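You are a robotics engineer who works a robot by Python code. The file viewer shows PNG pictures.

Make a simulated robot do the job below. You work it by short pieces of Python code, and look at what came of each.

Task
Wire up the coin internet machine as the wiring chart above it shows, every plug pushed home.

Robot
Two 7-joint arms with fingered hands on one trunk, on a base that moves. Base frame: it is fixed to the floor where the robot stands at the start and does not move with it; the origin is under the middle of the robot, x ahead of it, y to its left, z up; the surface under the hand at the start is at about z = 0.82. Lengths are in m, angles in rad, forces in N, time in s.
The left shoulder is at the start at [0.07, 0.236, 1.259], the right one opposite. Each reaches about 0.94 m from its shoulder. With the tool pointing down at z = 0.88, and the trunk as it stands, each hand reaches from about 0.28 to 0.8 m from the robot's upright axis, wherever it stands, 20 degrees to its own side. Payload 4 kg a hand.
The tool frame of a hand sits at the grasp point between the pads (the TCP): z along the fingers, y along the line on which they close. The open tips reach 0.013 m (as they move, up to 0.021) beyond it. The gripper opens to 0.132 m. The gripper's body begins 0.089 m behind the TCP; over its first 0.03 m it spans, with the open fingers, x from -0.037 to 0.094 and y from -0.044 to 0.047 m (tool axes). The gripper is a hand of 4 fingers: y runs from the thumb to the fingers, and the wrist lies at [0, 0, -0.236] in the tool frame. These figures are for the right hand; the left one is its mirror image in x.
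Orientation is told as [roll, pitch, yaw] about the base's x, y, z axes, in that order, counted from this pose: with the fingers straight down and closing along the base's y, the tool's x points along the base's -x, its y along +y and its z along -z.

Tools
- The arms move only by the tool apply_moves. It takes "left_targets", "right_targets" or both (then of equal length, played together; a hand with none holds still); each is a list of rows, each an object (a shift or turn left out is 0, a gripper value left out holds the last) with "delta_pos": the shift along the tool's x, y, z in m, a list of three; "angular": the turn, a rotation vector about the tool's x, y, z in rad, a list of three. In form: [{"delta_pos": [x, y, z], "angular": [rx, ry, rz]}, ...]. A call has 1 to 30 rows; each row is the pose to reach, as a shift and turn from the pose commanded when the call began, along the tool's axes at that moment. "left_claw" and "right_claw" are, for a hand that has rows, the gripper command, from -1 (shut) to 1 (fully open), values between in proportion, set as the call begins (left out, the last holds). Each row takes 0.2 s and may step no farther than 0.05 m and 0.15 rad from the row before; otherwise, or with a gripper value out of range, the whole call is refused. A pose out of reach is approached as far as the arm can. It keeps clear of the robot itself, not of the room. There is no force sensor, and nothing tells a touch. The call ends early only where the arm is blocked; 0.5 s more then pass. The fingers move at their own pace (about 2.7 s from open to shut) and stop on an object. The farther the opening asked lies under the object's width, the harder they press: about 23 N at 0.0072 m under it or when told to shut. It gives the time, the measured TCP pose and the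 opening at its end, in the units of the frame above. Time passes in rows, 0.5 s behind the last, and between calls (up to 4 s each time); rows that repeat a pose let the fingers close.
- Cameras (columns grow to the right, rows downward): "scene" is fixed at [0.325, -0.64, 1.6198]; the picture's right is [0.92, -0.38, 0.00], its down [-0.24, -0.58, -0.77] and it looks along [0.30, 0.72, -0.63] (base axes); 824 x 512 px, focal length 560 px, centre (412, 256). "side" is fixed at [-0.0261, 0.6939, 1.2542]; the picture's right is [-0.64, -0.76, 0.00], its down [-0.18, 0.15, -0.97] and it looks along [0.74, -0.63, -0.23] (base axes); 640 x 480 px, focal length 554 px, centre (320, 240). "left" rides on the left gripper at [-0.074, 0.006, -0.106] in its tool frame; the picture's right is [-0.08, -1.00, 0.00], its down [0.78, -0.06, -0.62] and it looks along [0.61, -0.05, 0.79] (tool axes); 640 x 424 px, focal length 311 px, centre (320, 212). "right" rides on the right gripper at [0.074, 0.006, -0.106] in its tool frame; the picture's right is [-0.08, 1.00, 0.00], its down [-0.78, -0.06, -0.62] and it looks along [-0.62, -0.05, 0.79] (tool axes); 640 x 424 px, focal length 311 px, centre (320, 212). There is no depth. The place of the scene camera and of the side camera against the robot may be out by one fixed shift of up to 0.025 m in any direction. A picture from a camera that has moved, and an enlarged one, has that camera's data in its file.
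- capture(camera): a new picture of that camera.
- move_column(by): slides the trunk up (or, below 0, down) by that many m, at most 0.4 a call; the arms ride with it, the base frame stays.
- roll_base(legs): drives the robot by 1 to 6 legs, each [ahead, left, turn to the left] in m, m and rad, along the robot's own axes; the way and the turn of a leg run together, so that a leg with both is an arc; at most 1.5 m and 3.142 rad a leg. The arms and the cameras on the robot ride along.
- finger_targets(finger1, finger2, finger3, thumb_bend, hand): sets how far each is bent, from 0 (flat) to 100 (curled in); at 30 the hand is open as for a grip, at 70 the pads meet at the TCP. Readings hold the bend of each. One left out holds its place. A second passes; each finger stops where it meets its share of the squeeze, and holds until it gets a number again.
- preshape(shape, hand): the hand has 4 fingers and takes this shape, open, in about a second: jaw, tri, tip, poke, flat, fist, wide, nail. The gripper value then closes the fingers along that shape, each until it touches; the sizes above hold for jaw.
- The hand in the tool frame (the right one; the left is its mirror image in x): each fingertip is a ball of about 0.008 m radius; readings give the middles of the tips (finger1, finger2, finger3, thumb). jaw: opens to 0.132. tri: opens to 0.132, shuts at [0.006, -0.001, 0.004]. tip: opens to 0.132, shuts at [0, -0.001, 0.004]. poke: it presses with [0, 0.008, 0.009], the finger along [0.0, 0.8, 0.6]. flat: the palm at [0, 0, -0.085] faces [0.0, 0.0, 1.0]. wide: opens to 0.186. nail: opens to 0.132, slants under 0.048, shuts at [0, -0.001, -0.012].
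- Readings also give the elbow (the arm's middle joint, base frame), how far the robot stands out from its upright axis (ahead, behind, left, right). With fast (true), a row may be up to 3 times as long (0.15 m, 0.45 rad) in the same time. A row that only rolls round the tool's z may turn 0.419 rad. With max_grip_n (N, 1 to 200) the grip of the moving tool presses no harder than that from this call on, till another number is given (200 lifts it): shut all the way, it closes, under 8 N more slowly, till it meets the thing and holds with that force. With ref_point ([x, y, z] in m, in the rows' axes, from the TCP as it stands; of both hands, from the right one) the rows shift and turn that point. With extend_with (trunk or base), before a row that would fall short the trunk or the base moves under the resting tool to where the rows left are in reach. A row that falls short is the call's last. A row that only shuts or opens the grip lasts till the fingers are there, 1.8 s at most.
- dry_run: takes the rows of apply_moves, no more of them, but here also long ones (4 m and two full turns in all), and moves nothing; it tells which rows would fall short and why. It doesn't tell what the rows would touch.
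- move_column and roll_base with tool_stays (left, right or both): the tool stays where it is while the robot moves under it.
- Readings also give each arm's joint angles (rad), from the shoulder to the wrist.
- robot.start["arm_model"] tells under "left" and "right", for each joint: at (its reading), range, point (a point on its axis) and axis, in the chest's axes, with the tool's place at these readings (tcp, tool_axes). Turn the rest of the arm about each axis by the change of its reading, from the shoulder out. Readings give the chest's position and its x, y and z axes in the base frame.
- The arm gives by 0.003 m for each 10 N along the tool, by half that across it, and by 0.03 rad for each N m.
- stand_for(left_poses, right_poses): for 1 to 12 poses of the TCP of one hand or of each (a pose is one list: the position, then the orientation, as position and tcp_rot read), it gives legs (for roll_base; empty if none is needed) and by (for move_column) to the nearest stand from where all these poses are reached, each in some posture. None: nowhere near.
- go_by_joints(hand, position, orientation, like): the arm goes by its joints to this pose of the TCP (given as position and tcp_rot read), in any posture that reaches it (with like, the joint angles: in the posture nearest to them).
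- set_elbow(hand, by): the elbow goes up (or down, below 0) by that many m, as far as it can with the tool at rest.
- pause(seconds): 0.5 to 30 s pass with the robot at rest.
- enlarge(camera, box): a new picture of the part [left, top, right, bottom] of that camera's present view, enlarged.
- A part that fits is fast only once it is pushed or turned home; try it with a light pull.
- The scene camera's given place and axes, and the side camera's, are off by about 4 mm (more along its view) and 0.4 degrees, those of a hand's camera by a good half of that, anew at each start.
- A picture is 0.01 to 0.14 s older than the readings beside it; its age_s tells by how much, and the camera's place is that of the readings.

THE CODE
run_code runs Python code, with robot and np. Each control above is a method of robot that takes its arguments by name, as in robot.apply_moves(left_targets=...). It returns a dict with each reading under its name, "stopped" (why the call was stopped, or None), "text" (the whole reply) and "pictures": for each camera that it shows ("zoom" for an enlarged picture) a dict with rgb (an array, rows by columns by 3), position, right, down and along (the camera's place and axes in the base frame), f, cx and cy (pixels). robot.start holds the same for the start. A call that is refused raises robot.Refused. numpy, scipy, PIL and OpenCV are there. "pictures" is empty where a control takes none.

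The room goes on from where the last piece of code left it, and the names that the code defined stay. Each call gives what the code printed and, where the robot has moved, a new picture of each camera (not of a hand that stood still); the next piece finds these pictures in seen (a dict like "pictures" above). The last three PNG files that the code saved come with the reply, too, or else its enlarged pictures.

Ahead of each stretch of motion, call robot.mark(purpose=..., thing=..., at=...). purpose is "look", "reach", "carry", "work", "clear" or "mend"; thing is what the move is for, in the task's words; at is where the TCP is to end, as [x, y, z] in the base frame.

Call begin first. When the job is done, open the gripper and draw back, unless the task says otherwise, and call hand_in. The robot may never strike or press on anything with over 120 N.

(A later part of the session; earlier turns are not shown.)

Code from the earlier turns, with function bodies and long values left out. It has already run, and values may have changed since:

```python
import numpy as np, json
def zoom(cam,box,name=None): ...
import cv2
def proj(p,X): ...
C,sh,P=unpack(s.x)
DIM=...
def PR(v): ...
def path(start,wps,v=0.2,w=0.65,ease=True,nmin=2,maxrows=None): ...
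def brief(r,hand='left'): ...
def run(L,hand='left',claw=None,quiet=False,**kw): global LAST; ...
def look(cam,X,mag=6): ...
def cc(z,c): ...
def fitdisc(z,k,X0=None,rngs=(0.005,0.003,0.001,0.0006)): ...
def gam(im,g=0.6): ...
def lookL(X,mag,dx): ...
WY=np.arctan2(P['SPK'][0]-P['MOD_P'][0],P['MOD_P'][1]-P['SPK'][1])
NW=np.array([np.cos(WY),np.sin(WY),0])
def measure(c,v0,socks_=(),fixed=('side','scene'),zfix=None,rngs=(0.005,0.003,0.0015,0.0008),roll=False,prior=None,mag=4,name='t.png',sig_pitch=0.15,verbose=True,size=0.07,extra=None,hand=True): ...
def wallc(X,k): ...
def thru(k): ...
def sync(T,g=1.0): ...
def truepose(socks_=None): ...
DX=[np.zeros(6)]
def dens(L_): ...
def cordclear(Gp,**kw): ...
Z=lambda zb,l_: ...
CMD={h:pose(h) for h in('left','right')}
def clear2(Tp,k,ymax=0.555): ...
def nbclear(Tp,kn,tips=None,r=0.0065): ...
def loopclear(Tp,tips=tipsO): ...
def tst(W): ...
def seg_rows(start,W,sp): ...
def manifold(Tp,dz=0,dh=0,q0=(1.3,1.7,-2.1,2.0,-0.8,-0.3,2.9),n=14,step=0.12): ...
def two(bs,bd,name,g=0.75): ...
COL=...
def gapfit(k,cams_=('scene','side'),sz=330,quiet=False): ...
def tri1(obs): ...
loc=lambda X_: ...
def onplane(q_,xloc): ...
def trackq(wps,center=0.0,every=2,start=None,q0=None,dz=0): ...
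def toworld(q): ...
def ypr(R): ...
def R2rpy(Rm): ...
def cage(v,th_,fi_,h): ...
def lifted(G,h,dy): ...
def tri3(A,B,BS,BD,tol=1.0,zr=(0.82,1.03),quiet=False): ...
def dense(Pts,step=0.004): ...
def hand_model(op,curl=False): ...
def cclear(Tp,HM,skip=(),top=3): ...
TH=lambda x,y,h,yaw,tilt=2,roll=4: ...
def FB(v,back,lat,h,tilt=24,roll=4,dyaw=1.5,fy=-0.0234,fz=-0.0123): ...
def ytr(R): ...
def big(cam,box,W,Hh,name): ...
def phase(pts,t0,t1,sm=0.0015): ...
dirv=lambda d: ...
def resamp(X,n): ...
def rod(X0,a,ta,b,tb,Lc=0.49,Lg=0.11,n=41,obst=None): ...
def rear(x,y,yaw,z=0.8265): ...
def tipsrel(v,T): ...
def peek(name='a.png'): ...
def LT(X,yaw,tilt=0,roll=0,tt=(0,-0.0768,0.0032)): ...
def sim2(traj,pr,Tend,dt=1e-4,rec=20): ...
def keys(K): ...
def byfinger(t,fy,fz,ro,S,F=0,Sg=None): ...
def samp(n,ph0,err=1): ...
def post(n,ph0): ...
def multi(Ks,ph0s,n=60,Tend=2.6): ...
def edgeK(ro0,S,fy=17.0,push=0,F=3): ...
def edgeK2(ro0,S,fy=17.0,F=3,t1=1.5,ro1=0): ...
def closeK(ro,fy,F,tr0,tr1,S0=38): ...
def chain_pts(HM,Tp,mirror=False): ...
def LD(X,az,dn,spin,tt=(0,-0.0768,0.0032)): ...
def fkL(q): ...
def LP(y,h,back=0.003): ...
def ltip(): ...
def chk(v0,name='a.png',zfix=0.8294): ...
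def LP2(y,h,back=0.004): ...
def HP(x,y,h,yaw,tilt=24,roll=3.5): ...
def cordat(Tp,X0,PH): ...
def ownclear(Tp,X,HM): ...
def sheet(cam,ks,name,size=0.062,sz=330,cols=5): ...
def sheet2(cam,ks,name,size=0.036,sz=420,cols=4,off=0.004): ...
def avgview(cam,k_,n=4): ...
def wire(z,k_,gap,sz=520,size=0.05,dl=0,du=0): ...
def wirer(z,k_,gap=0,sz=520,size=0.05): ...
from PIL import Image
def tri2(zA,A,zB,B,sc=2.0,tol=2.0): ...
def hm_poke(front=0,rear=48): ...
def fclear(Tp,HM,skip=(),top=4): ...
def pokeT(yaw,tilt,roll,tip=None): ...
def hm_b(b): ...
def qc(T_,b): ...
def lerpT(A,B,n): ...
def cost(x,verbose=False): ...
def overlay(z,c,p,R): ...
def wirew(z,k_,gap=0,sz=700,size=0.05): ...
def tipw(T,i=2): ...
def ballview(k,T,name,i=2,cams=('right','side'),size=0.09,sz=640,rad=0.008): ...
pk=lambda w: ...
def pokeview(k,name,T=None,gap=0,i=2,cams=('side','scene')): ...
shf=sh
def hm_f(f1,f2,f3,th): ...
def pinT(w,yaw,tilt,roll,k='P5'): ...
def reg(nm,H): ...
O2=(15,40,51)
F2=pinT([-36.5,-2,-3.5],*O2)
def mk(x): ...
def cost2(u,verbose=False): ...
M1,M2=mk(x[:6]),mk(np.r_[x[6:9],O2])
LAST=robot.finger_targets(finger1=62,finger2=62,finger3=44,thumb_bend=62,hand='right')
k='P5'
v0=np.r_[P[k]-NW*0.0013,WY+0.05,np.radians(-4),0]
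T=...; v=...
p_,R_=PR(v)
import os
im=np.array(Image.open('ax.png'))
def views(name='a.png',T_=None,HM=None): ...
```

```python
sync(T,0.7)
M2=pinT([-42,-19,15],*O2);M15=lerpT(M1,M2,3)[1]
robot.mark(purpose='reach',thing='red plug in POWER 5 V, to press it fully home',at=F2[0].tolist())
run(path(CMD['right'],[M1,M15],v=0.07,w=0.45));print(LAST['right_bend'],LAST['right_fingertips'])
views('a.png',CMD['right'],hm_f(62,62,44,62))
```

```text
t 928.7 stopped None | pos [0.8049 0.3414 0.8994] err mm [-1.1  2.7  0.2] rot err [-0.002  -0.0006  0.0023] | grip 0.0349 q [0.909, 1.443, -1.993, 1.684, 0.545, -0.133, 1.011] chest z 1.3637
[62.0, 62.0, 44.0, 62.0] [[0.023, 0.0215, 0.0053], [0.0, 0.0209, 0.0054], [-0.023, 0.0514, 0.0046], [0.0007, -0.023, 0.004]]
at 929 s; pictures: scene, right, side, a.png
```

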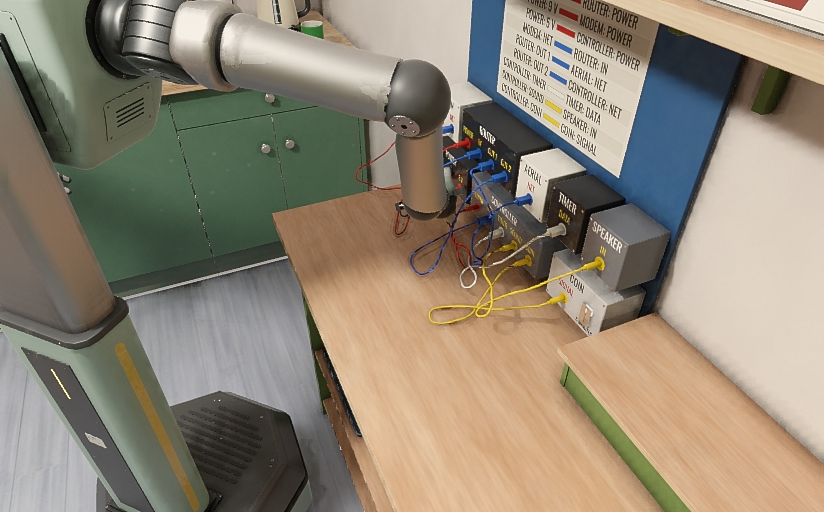

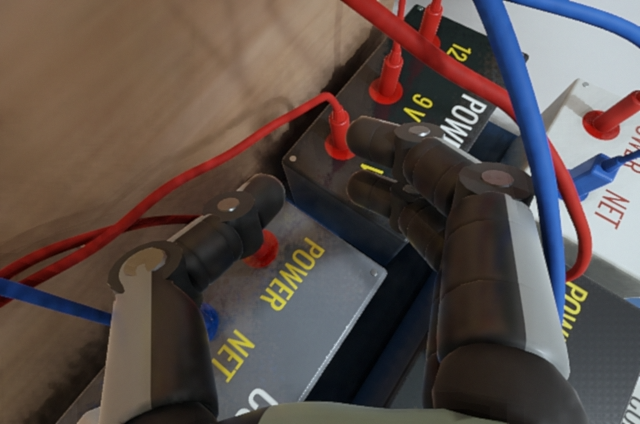

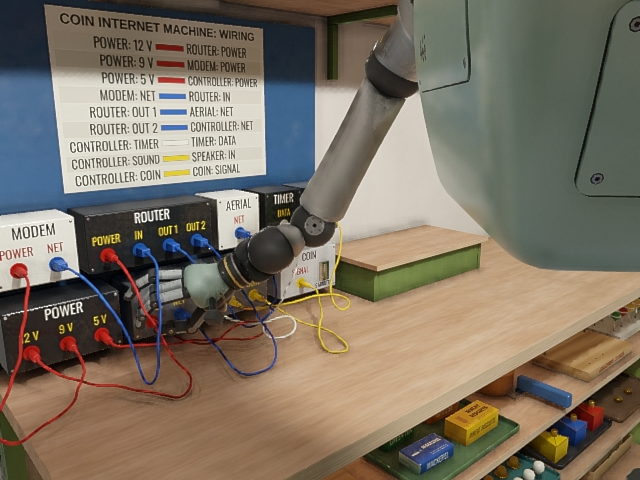

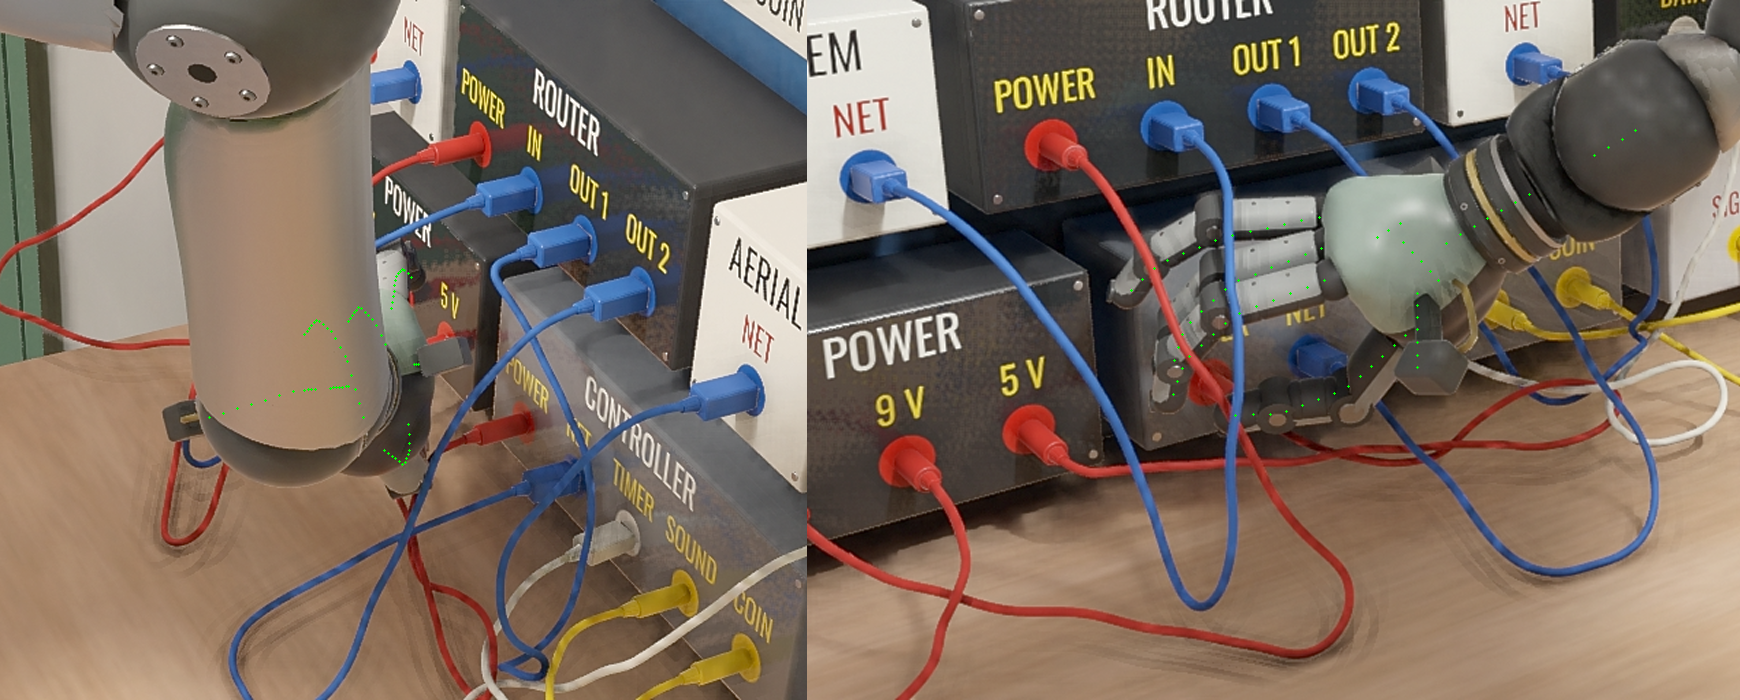

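```python
T=truepose(['P5','P9','P12','MOD_P']);print(np.round((T[0]-CMD['right'][0])*1e3,1));sync(T,0.5)
NB2=np.array([0,0.001,0.0045]);M2=pinT([-41,-21,16],*O2);M3=pinT([-37.5,-9,3],*O2)
run(path(CMD['right'],[M2,M3],v=0.05,w=0.35));print(LAST['right_bend'],LAST['right_fingertips'])
T=truepose(['P5','P9','P12']);print('pinch',np.round(wallc(T[0]+T[1]@NB2,'P5')*1e3,1),'f2',np.round(wallc(tipw(T,1),'P5')*1e3,1),'thumb',np.round(wallc(tipw(T,3),'P5')*1e3,1))
views('a.png');ballview('P5',T,'b.png',i=3,size=0.1)
```

```text
[-0.5  0.9  0.1]
t 930.9 stopped None | pos [0.8286 0.3932 0.8783] err mm [-1.9  2.8  0.1] rot err [-0.0068  0.0046  0.0002] | grip 0.0354 q [0.988, 1.279, -2.072, 1.466, 0.56, -0.002, 1.016] chest z 1.3619
[62.0, 62.0, 44.0, 62.0] [[0.023, 0.0215, 0.0053], [0.0, 0.0209, 0.0054], [-0.023, 0.0514, 0.0046], [0.0007, -0.023, 0.004]]
pinch [-39.4  -8.5   3.7] f2 [-42.5   5.5  20.2] thumb [-36.7 -22.2 -13.4]
at 931 s; pictures: scene, right, side, a.png, b.png
```

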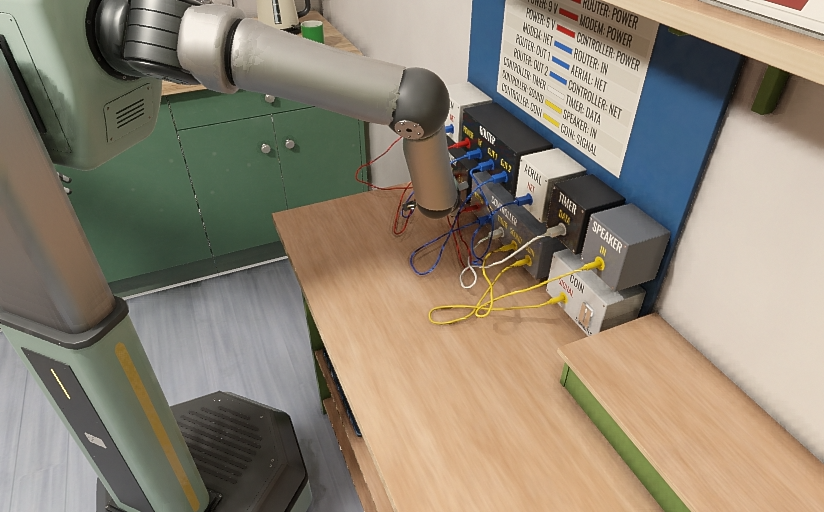

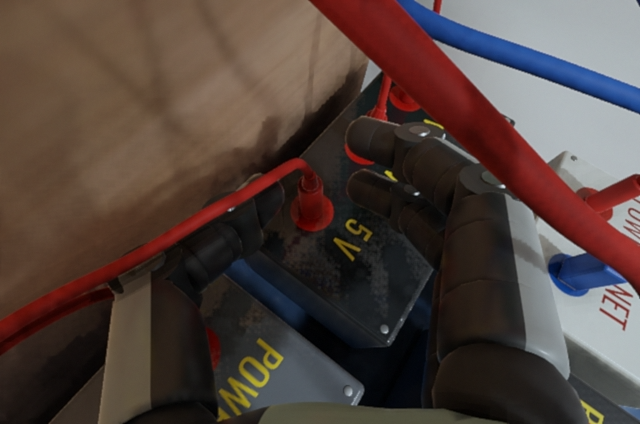

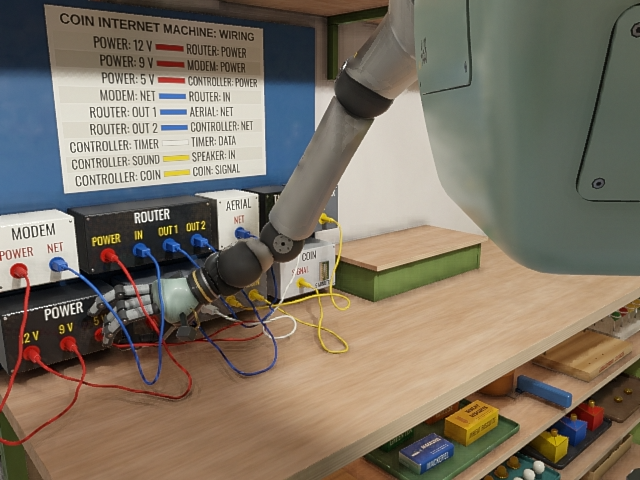

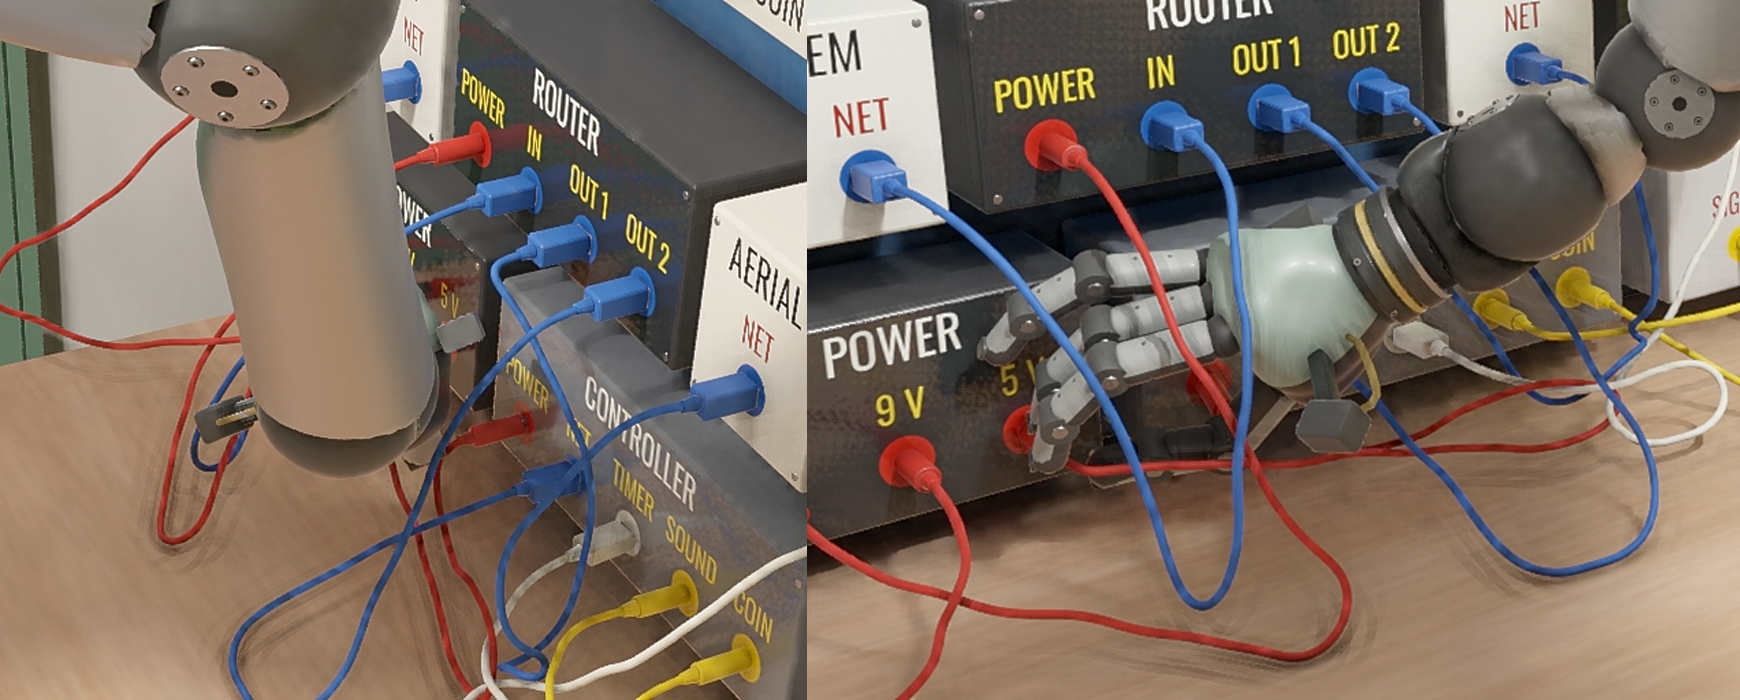

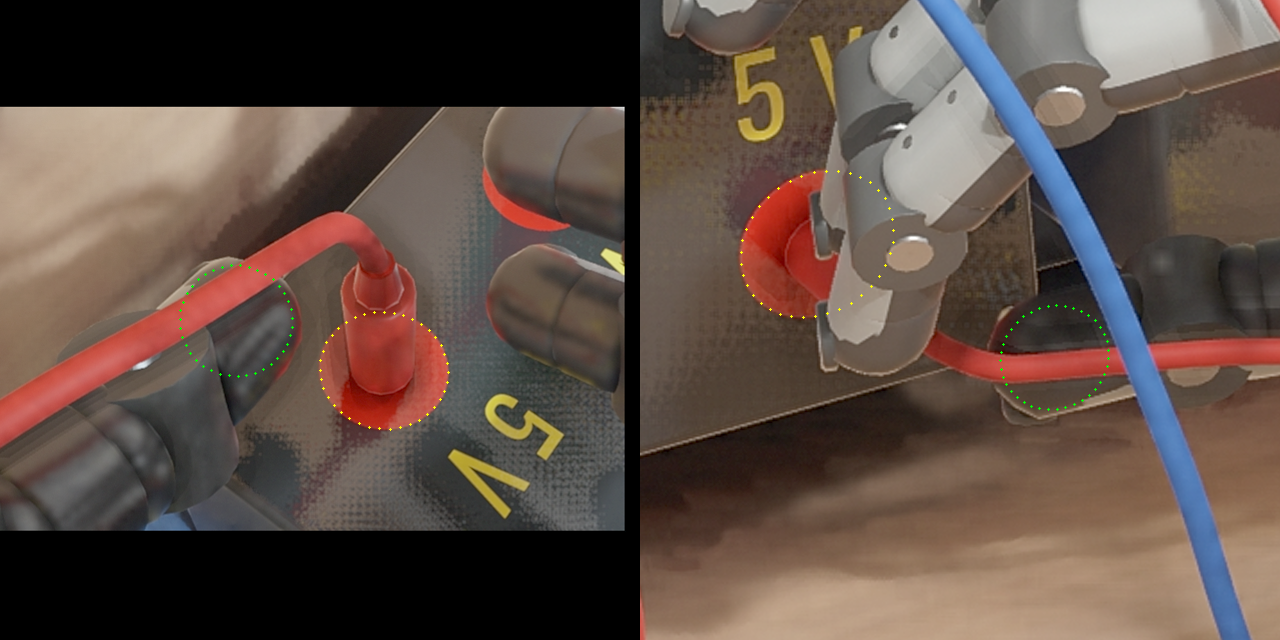

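```python
sync(T,0.7);O2=(12,39,52)
F2=pinT([-36.6,-1.8,-3.6],*O2)
run(path(CMD['right'],[F2],v=0.03,w=0.2))
T=truepose(['P5','P9','P12']);print('pinch',np.round(wallc(T[0]+T[1]@NB2,'P5')*1e3,1),'f2',np.round(wallc(tipw(T,1),'P5')*1e3,1),'thumb',np.round(wallc(tipw(T,3),'P5')*1e3,1))
ballview('P5',T,'b.png',i=3,size=0.08)
```

```text
t 932.0 stopped None | pos [0.8326 0.3985 0.8721] err mm [1.4 0.8 0.5] rot err [-0.0003 -0.0032  0.0064] | grip 0.0349 q [0.958, 1.244, -2.058, 1.438, 0.588, -0.031, 1.051] chest z 1.3632
pinch [-35.9  -2.1  -3.9] f2 [-38.4  11.7  13. ] thumb [-33.7 -15.5 -21.2]
at 932 s; pictures: scene, right, side, b.png
```

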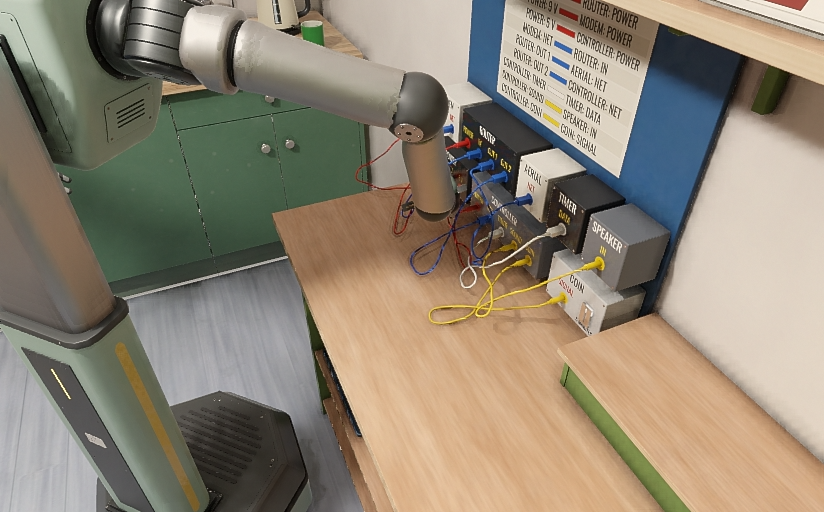

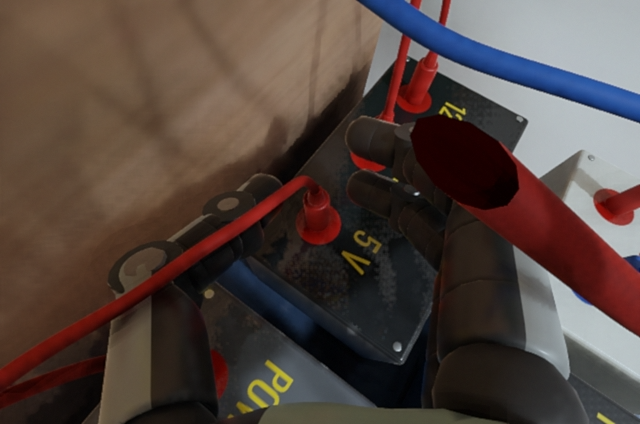

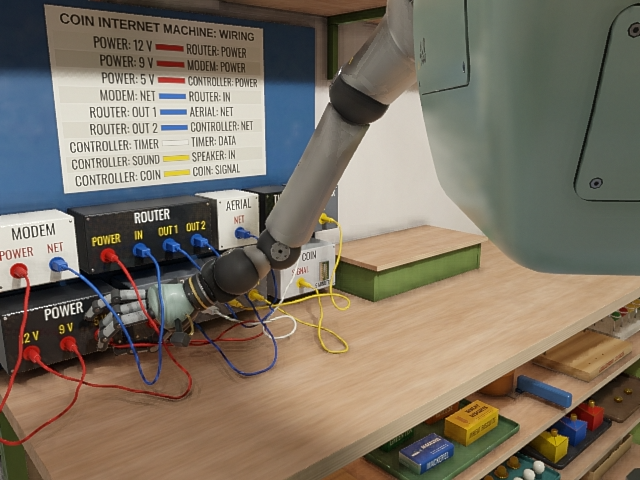

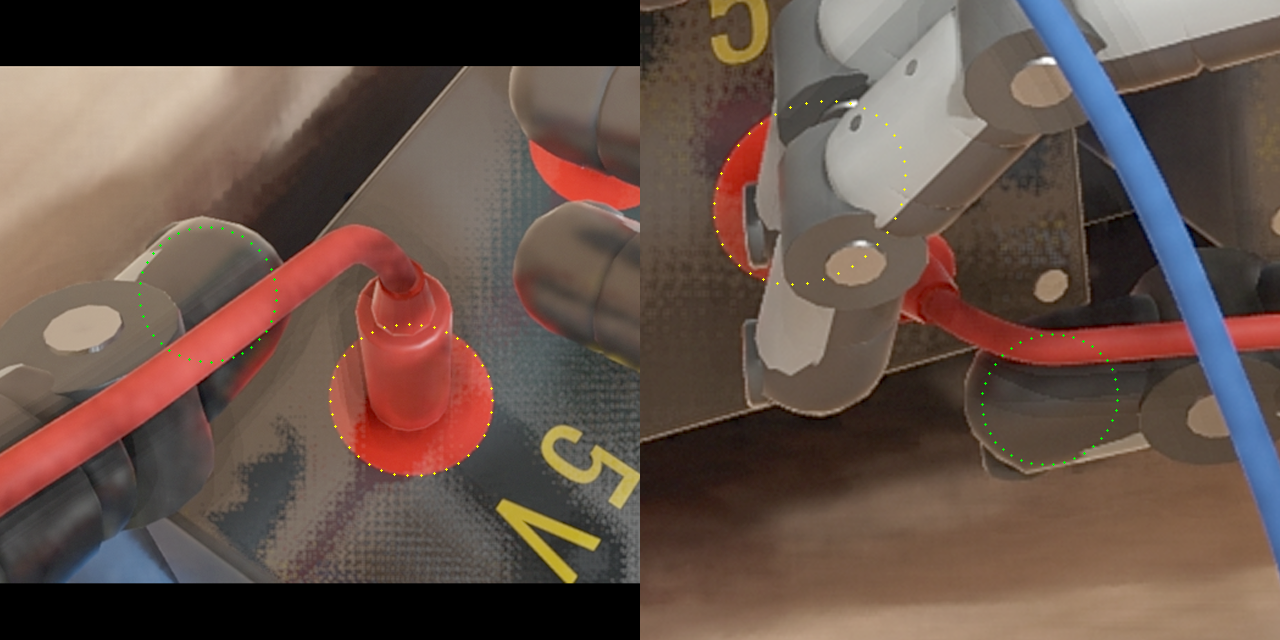

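```python
LAST=robot.finger_targets(finger2=76,thumb_bend=76,hand='right');print(LAST['right_bend'],LAST['right_fingertips'],LAST['right_grip_width']);brief(LAST,'right')
T=truepose(['P5','P12']);print('pinch',np.round(wallc(T[0]+T[1]@NB2,'P5')*1e3,1),'f2',np.round(wallc(tipw(T,1),'P5')*1e3,1),'thumb',np.round(wallc(tipw(T,3),'P5')*1e3,1))
ballview('P5',T,'b.png',i=3,size=0.08)
```

```text
[62.0, 68.0, 44.0, 72.0] [[0.023, 0.0215, 0.0053], [-0.0003, 0.0132, 0.0033], [-0.023, 0.0514, 0.0046], [-0.0005, -0.0049, 0.0025]] 0.0204
t 933.0 stopped None | pos [0.8321 0.3979 0.8706] err mm [ 0.9  0.2 -1. ] rot err [-0.0011 -0.0029  0.006 ] | grip 0.0204 q [0.958, 1.246, -2.059, 1.438, 0.588, -0.031, 1.051] chest z 1.3632
pinch [-35.6  -2.8  -4. ] f2 [-37.8   4.8   7.8] thumb [-35.6  -6.7  -6. ]
at 933 s; pictures: scene, right, side, b.png
```

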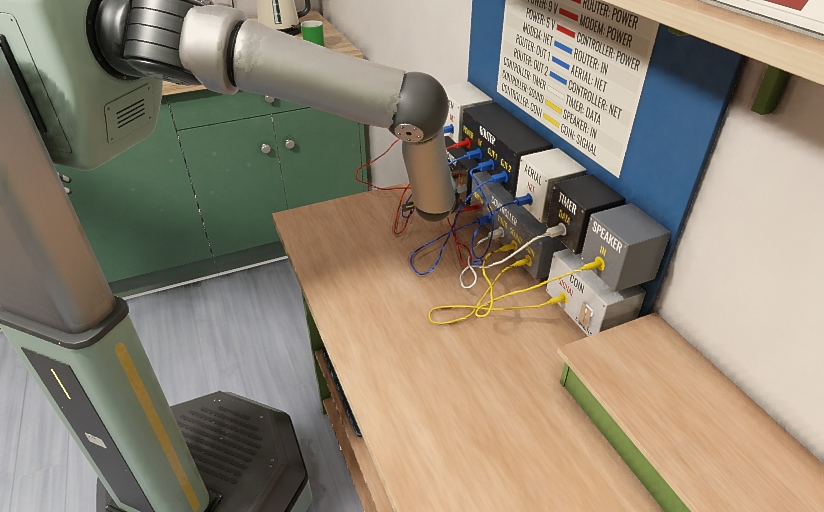

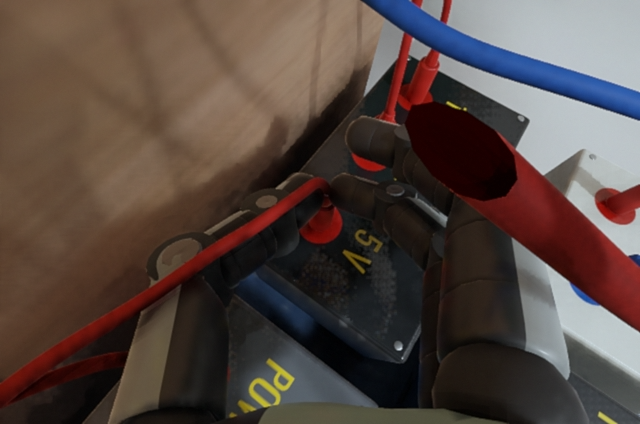

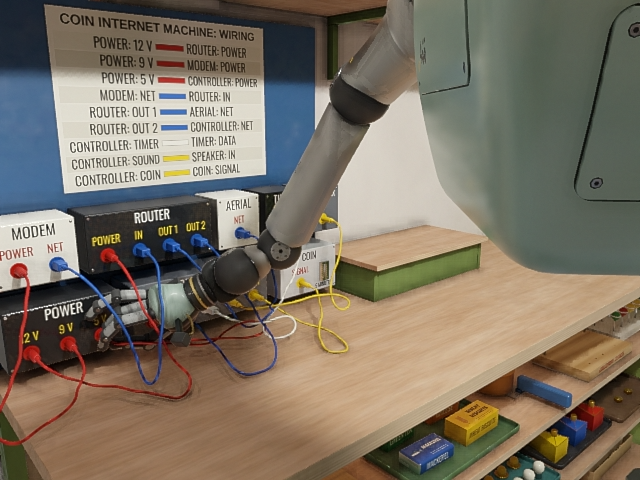

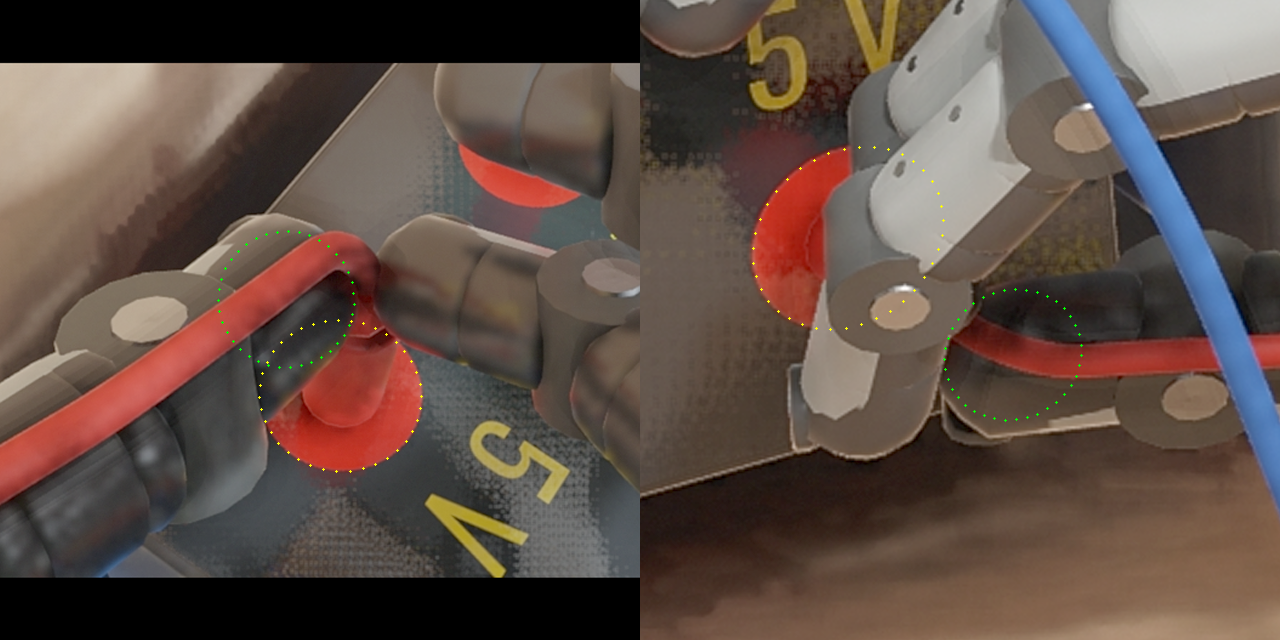

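```python
def frontview(k,name,socks,cams=('side',),n=3):
    T=truepose(socks);tl=[]
    for cam in ('right',)+tuple(cams):
        if cam=='right':
            zs_=[lookL(P[k]-NW*0.005,5,DX[0]) for i in range(n)];z=dict(zs_[0]);z['rgb']=np.mean([q['rgb'] for q in zs_],0).astype(np.uint8)
            f=fitdisc(z,k)
            if f is not None and len(f[2])>20 and np.linalg.norm(P[k]-f[0])<0.002: z['position']=z['position']+P[k]-f[0]
        else:
            z,d,n_=avgview(cam,k,n)
            if d is None or np.linalg.norm(d)>0.001 or n_<20: z=look(cam,P[k]-NW*0.014,6)
        tl.append((wirer if COL[k] in 'ry' else wirew)(z,k,0,sz=640,size=0.055))
    im=np.hstack(tl)
    if name: Image.fromarray(im).save(name)
    return T,im
T,im0=frontview('P5',None,['P5','P12'])
G0=CMD['right']
L=[shf(d) for d in([1.5,0.4,-0.3],[3.3,0.7,-0.6],[5.2,0.8,-0.7],[7.0,0.8,-0.7])]
robot.mark(purpose='work',thing='press the red plug fully home in POWER 5 V',at=L[-1][0].tolist())
run(L);print(LAST['right_bend'],LAST['right_fingertips'])
T,im1=frontview('P5',None,['P5','P12']);Image.fromarray(np.vstack([im0,im1])).save('a.png')
print('f2',np.round(wallc(tipw(T,1),'P5')*1e3,1),'thumb',np.round(wallc(tipw(T,3),'P5')*1e3,1))
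```

```text
t 934.1 stopped None | pos [0.834  0.3992 0.871 ] err mm [-4.2  0.5  0.1] rot err [ 0.0057 -0.      0.0114] | grip 0.0199 q [0.949, 1.232, -2.054, 1.41, 0.592, -0.014, 1.066] chest z 1.3622
[62.0, 67.0, 44.0, 71.0] [[0.023, 0.0215, 0.0053], [0.0002, 0.0148, 0.0031], [-0.023, 0.0514, 0.0046], [-0.0003, -0.0045, 0.0022]]
f2 [-36.7   7.    7.3] thumb [-34.1  -5.3  -7.3]
at 934 s; pictures: scene, side, a.png
```

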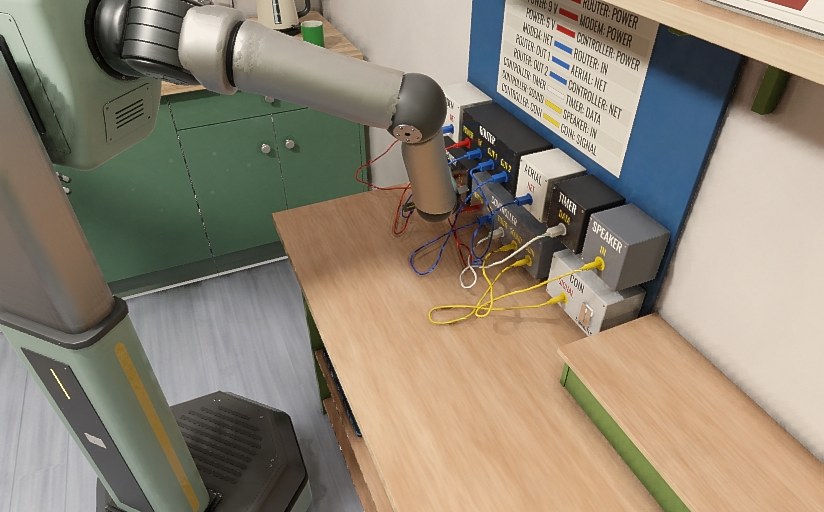

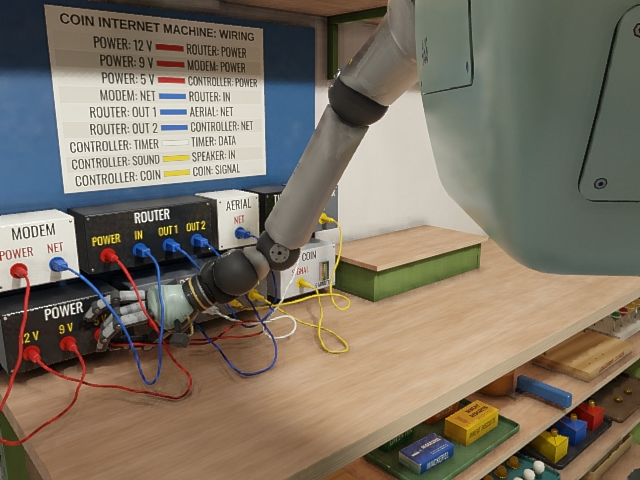

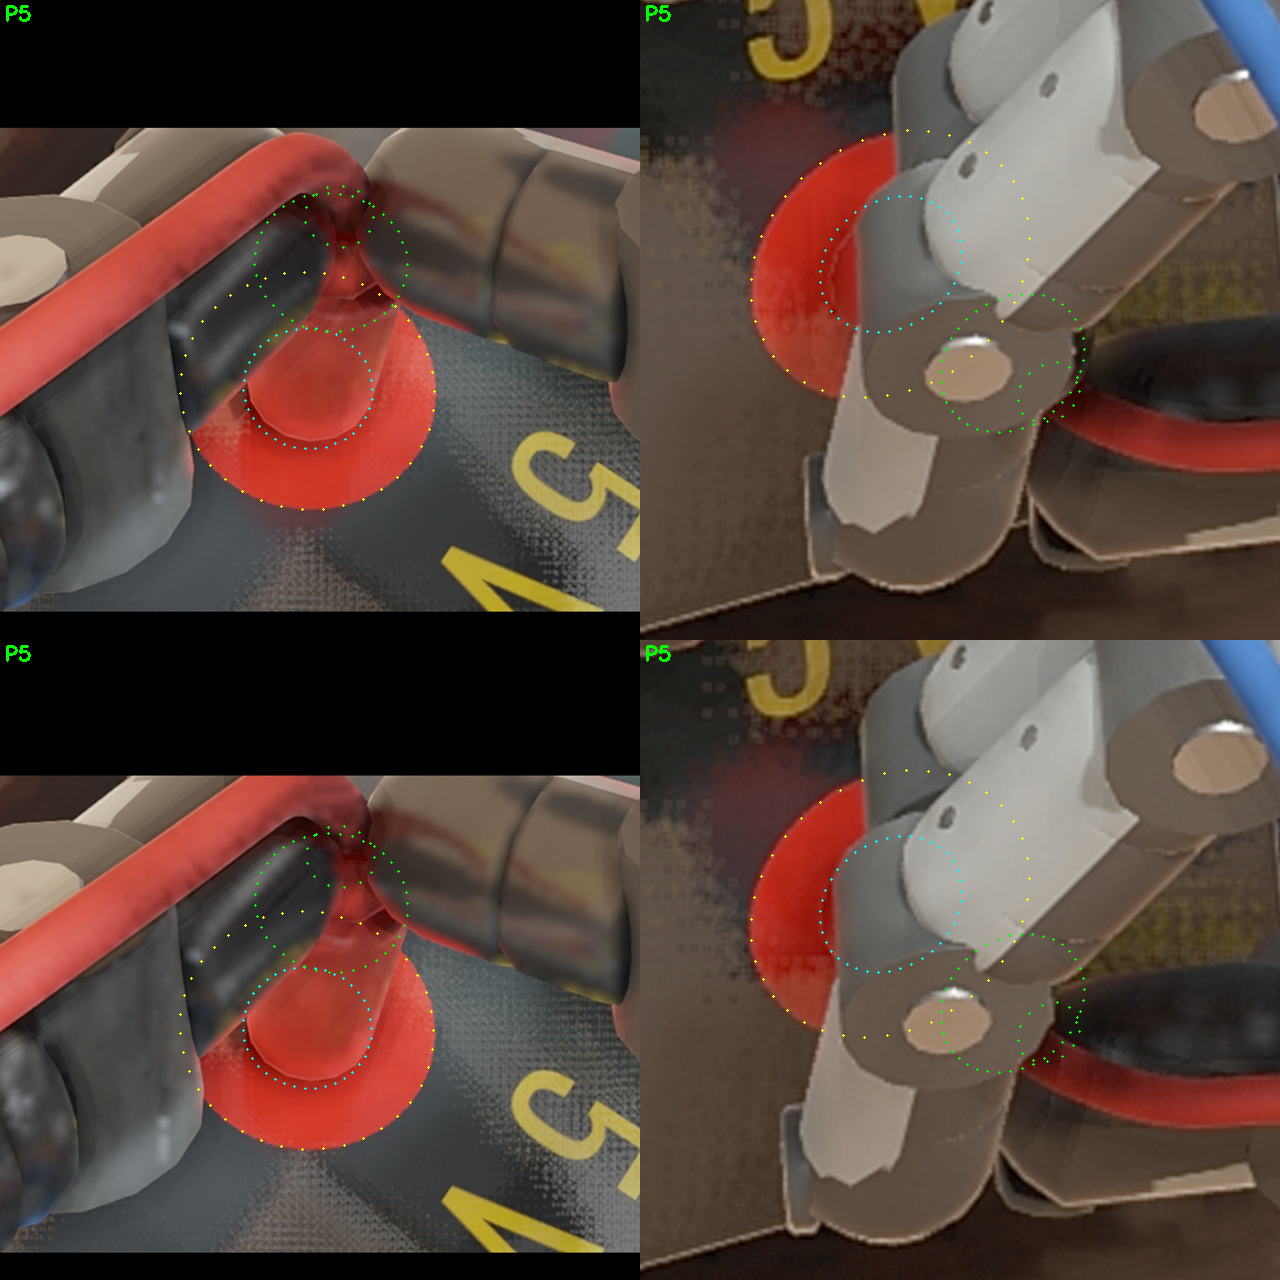

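```python
L=[shf(d) for d in([8.0,-0.3,-0.5],[9.2,-1.0,-0.3],[10.2,-1.2,-0.3])]
run(L);print(LAST['right_bend'],LAST['right_fingertips'])
T,im2=frontview('P5',None,['P5','P12']);Image.fromarray(np.hstack([im0[:,:640],im1[:,:640],im2[:,:640]])).save('a.png')
print('f2',np.round(wallc(tipw(T,1),'P5')*1e3,1),'thumb',np.round(wallc(tipw(T,3),'P5')*1e3,1))
```

```text
t 935.0 stopped None | pos [0.8348 0.3976 0.8698] err mm [-6.6  0.9 -1.5] rot err [0.0046 0.0025 0.0146] | grip 0.0196 q [0.949, 1.232, -2.053, 1.403, 0.59, -0.005, 1.07] chest z 1.362
[62.0, 67.0, 44.0, 71.0] [[0.023, 0.0215, 0.0053], [0.0002, 0.0148, 0.0031], [-0.023, 0.0514, 0.0046], [-0.0003, -0.0045, 0.0022]]
f2 [-35.8   6.    7. ] thumb [-33.2  -6.4  -7.7]
at 935 s; pictures: scene, side, a.png
```

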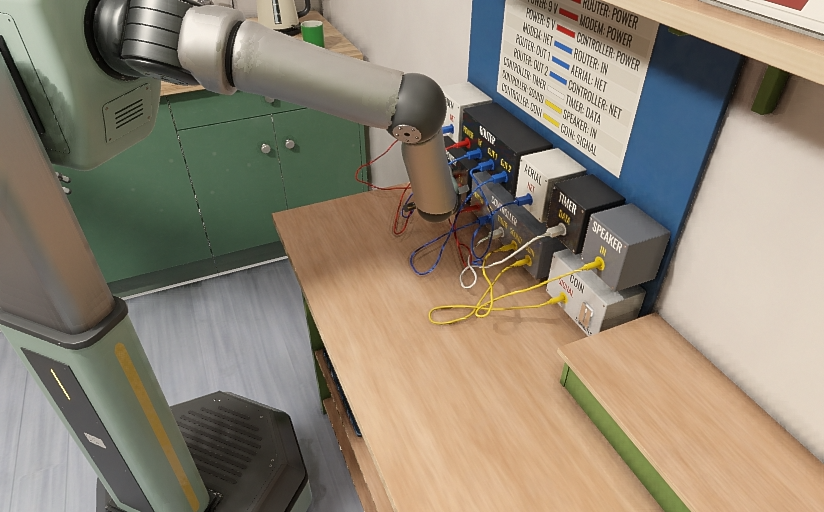

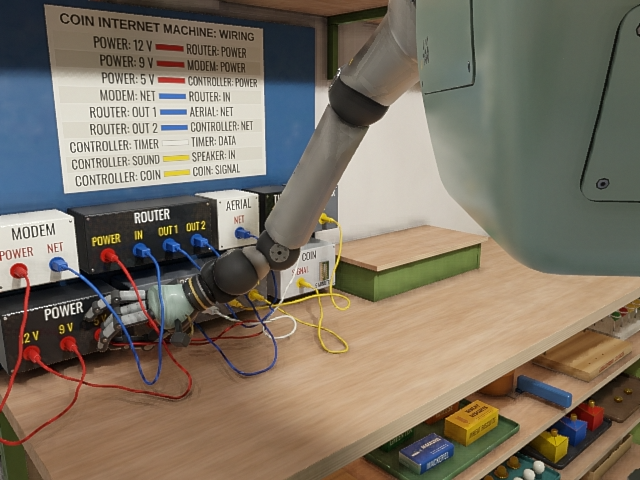

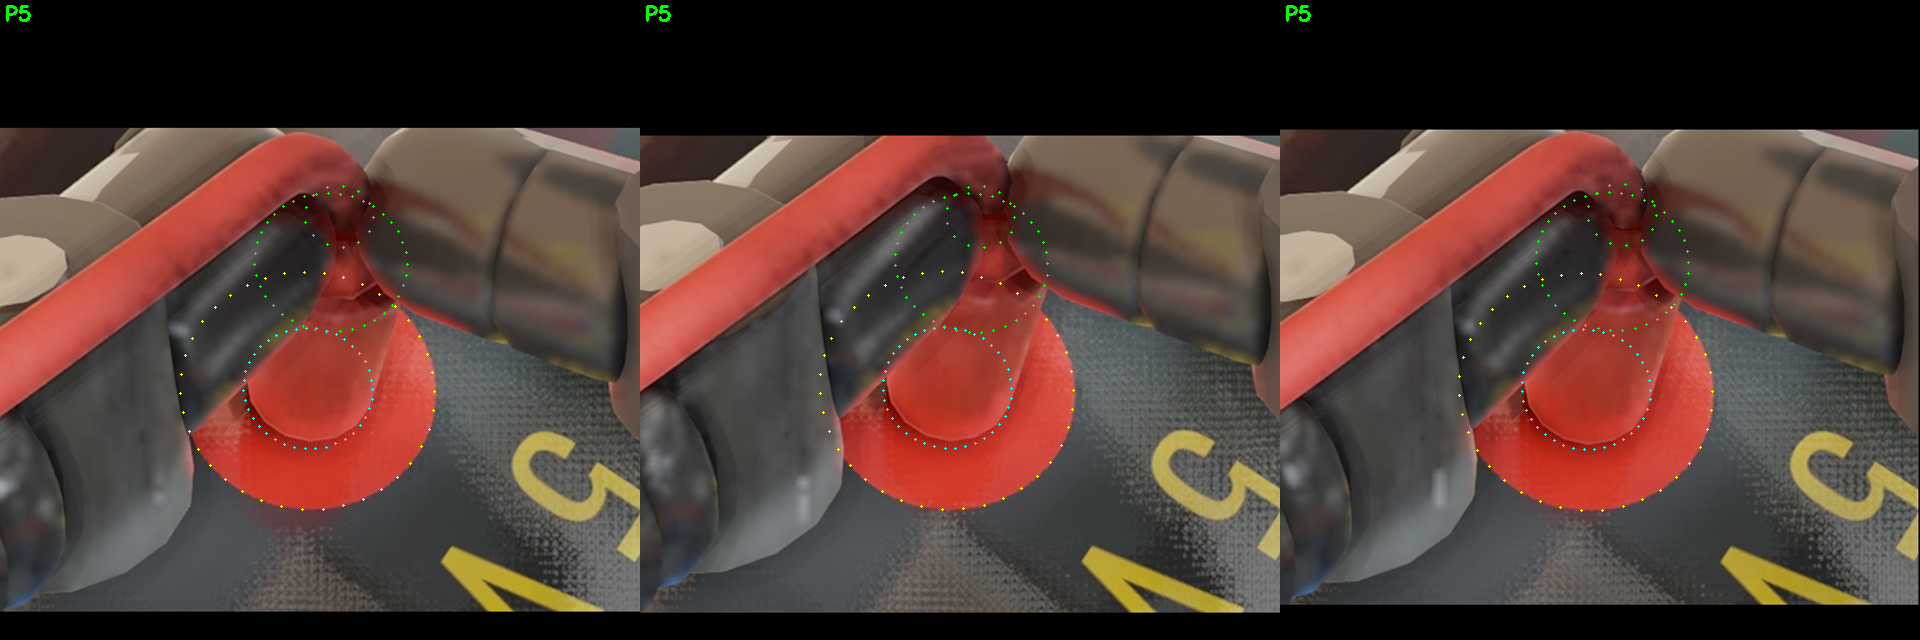

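```python
robot.mark(purpose='clear',thing='let go of the red plug in POWER 5 V',at=M2[0].tolist())
run([shf(d) for d in([7.5,-0.9,-0.6],[4.8,-0.6,-0.9],[3.0,-0.4,-1.0])])
T,im3=frontview('P5',None,['P5','P12'])
LAST=robot.finger_targets(finger2=61,thumb_bend=64,hand='right');print(LAST['right_bend'],LAST['right_fingertips'])
T,im4=frontview('P5',None,['P5','P12']);Image.fromarray(np.hstack([im2[:,:640],im3[:,:640],im4[:,:640]])).save('a.png')
k='P5';v0=np.r_[P[k]-NW*0.0008,WY,np.radians(-1),0]
v,T,vs=measure('r',v0,socks_=['P5','P12'],fixed=(),rngs=(0.002,0.0012,0.0008,0.0006),prior=thru(k),mag=4,name='t.png',size=0.06)
p_,R_=PR(v);print(np.round(wallc(p_,k)*1e3,2),np.degrees(v[3]-WY),np.degrees(v[4:]),'rear',np.round(wallc(p_-R_[:,0]*DIM['r'][0],k)*1e3,2))
```

```text
t 935.8 stopped None | pos [0.8342 0.3984 0.8698] err mm [-0.   1.  -0.8] rot err [ 0.0062 -0.0044  0.0102] | grip 0.0197 q [0.946, 1.237, -2.049, 1.419, 0.593, -0.019, 1.058] chest z 1.3616
[62.0, 61.0, 44.0, 63.0] [[0.023, 0.0215, 0.0053], [0.0009, 0.0231, 0.0042], [-0.023, 0.0514, 0.0046], [0.0003, -0.0184, 0.0031]]
plug [0.8731 0.4029 0.8724] [-1.6 -1.5  0. ] [('right', 41, 0.05)] sockets ['P5', 'P12']
tcp [0.836  0.3979 0.8709] vs cmd mm [1.8 0.5 0.3] [ 0.0079 -0.0058  0.0066]
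[ 3.07 -0.21  0.17] -2.8582161695632493 [-1.504  0.   ] rear [-24.78   1.18  -0.56]
at 937 s; pictures: scene, right, side, a.png, t.png
```

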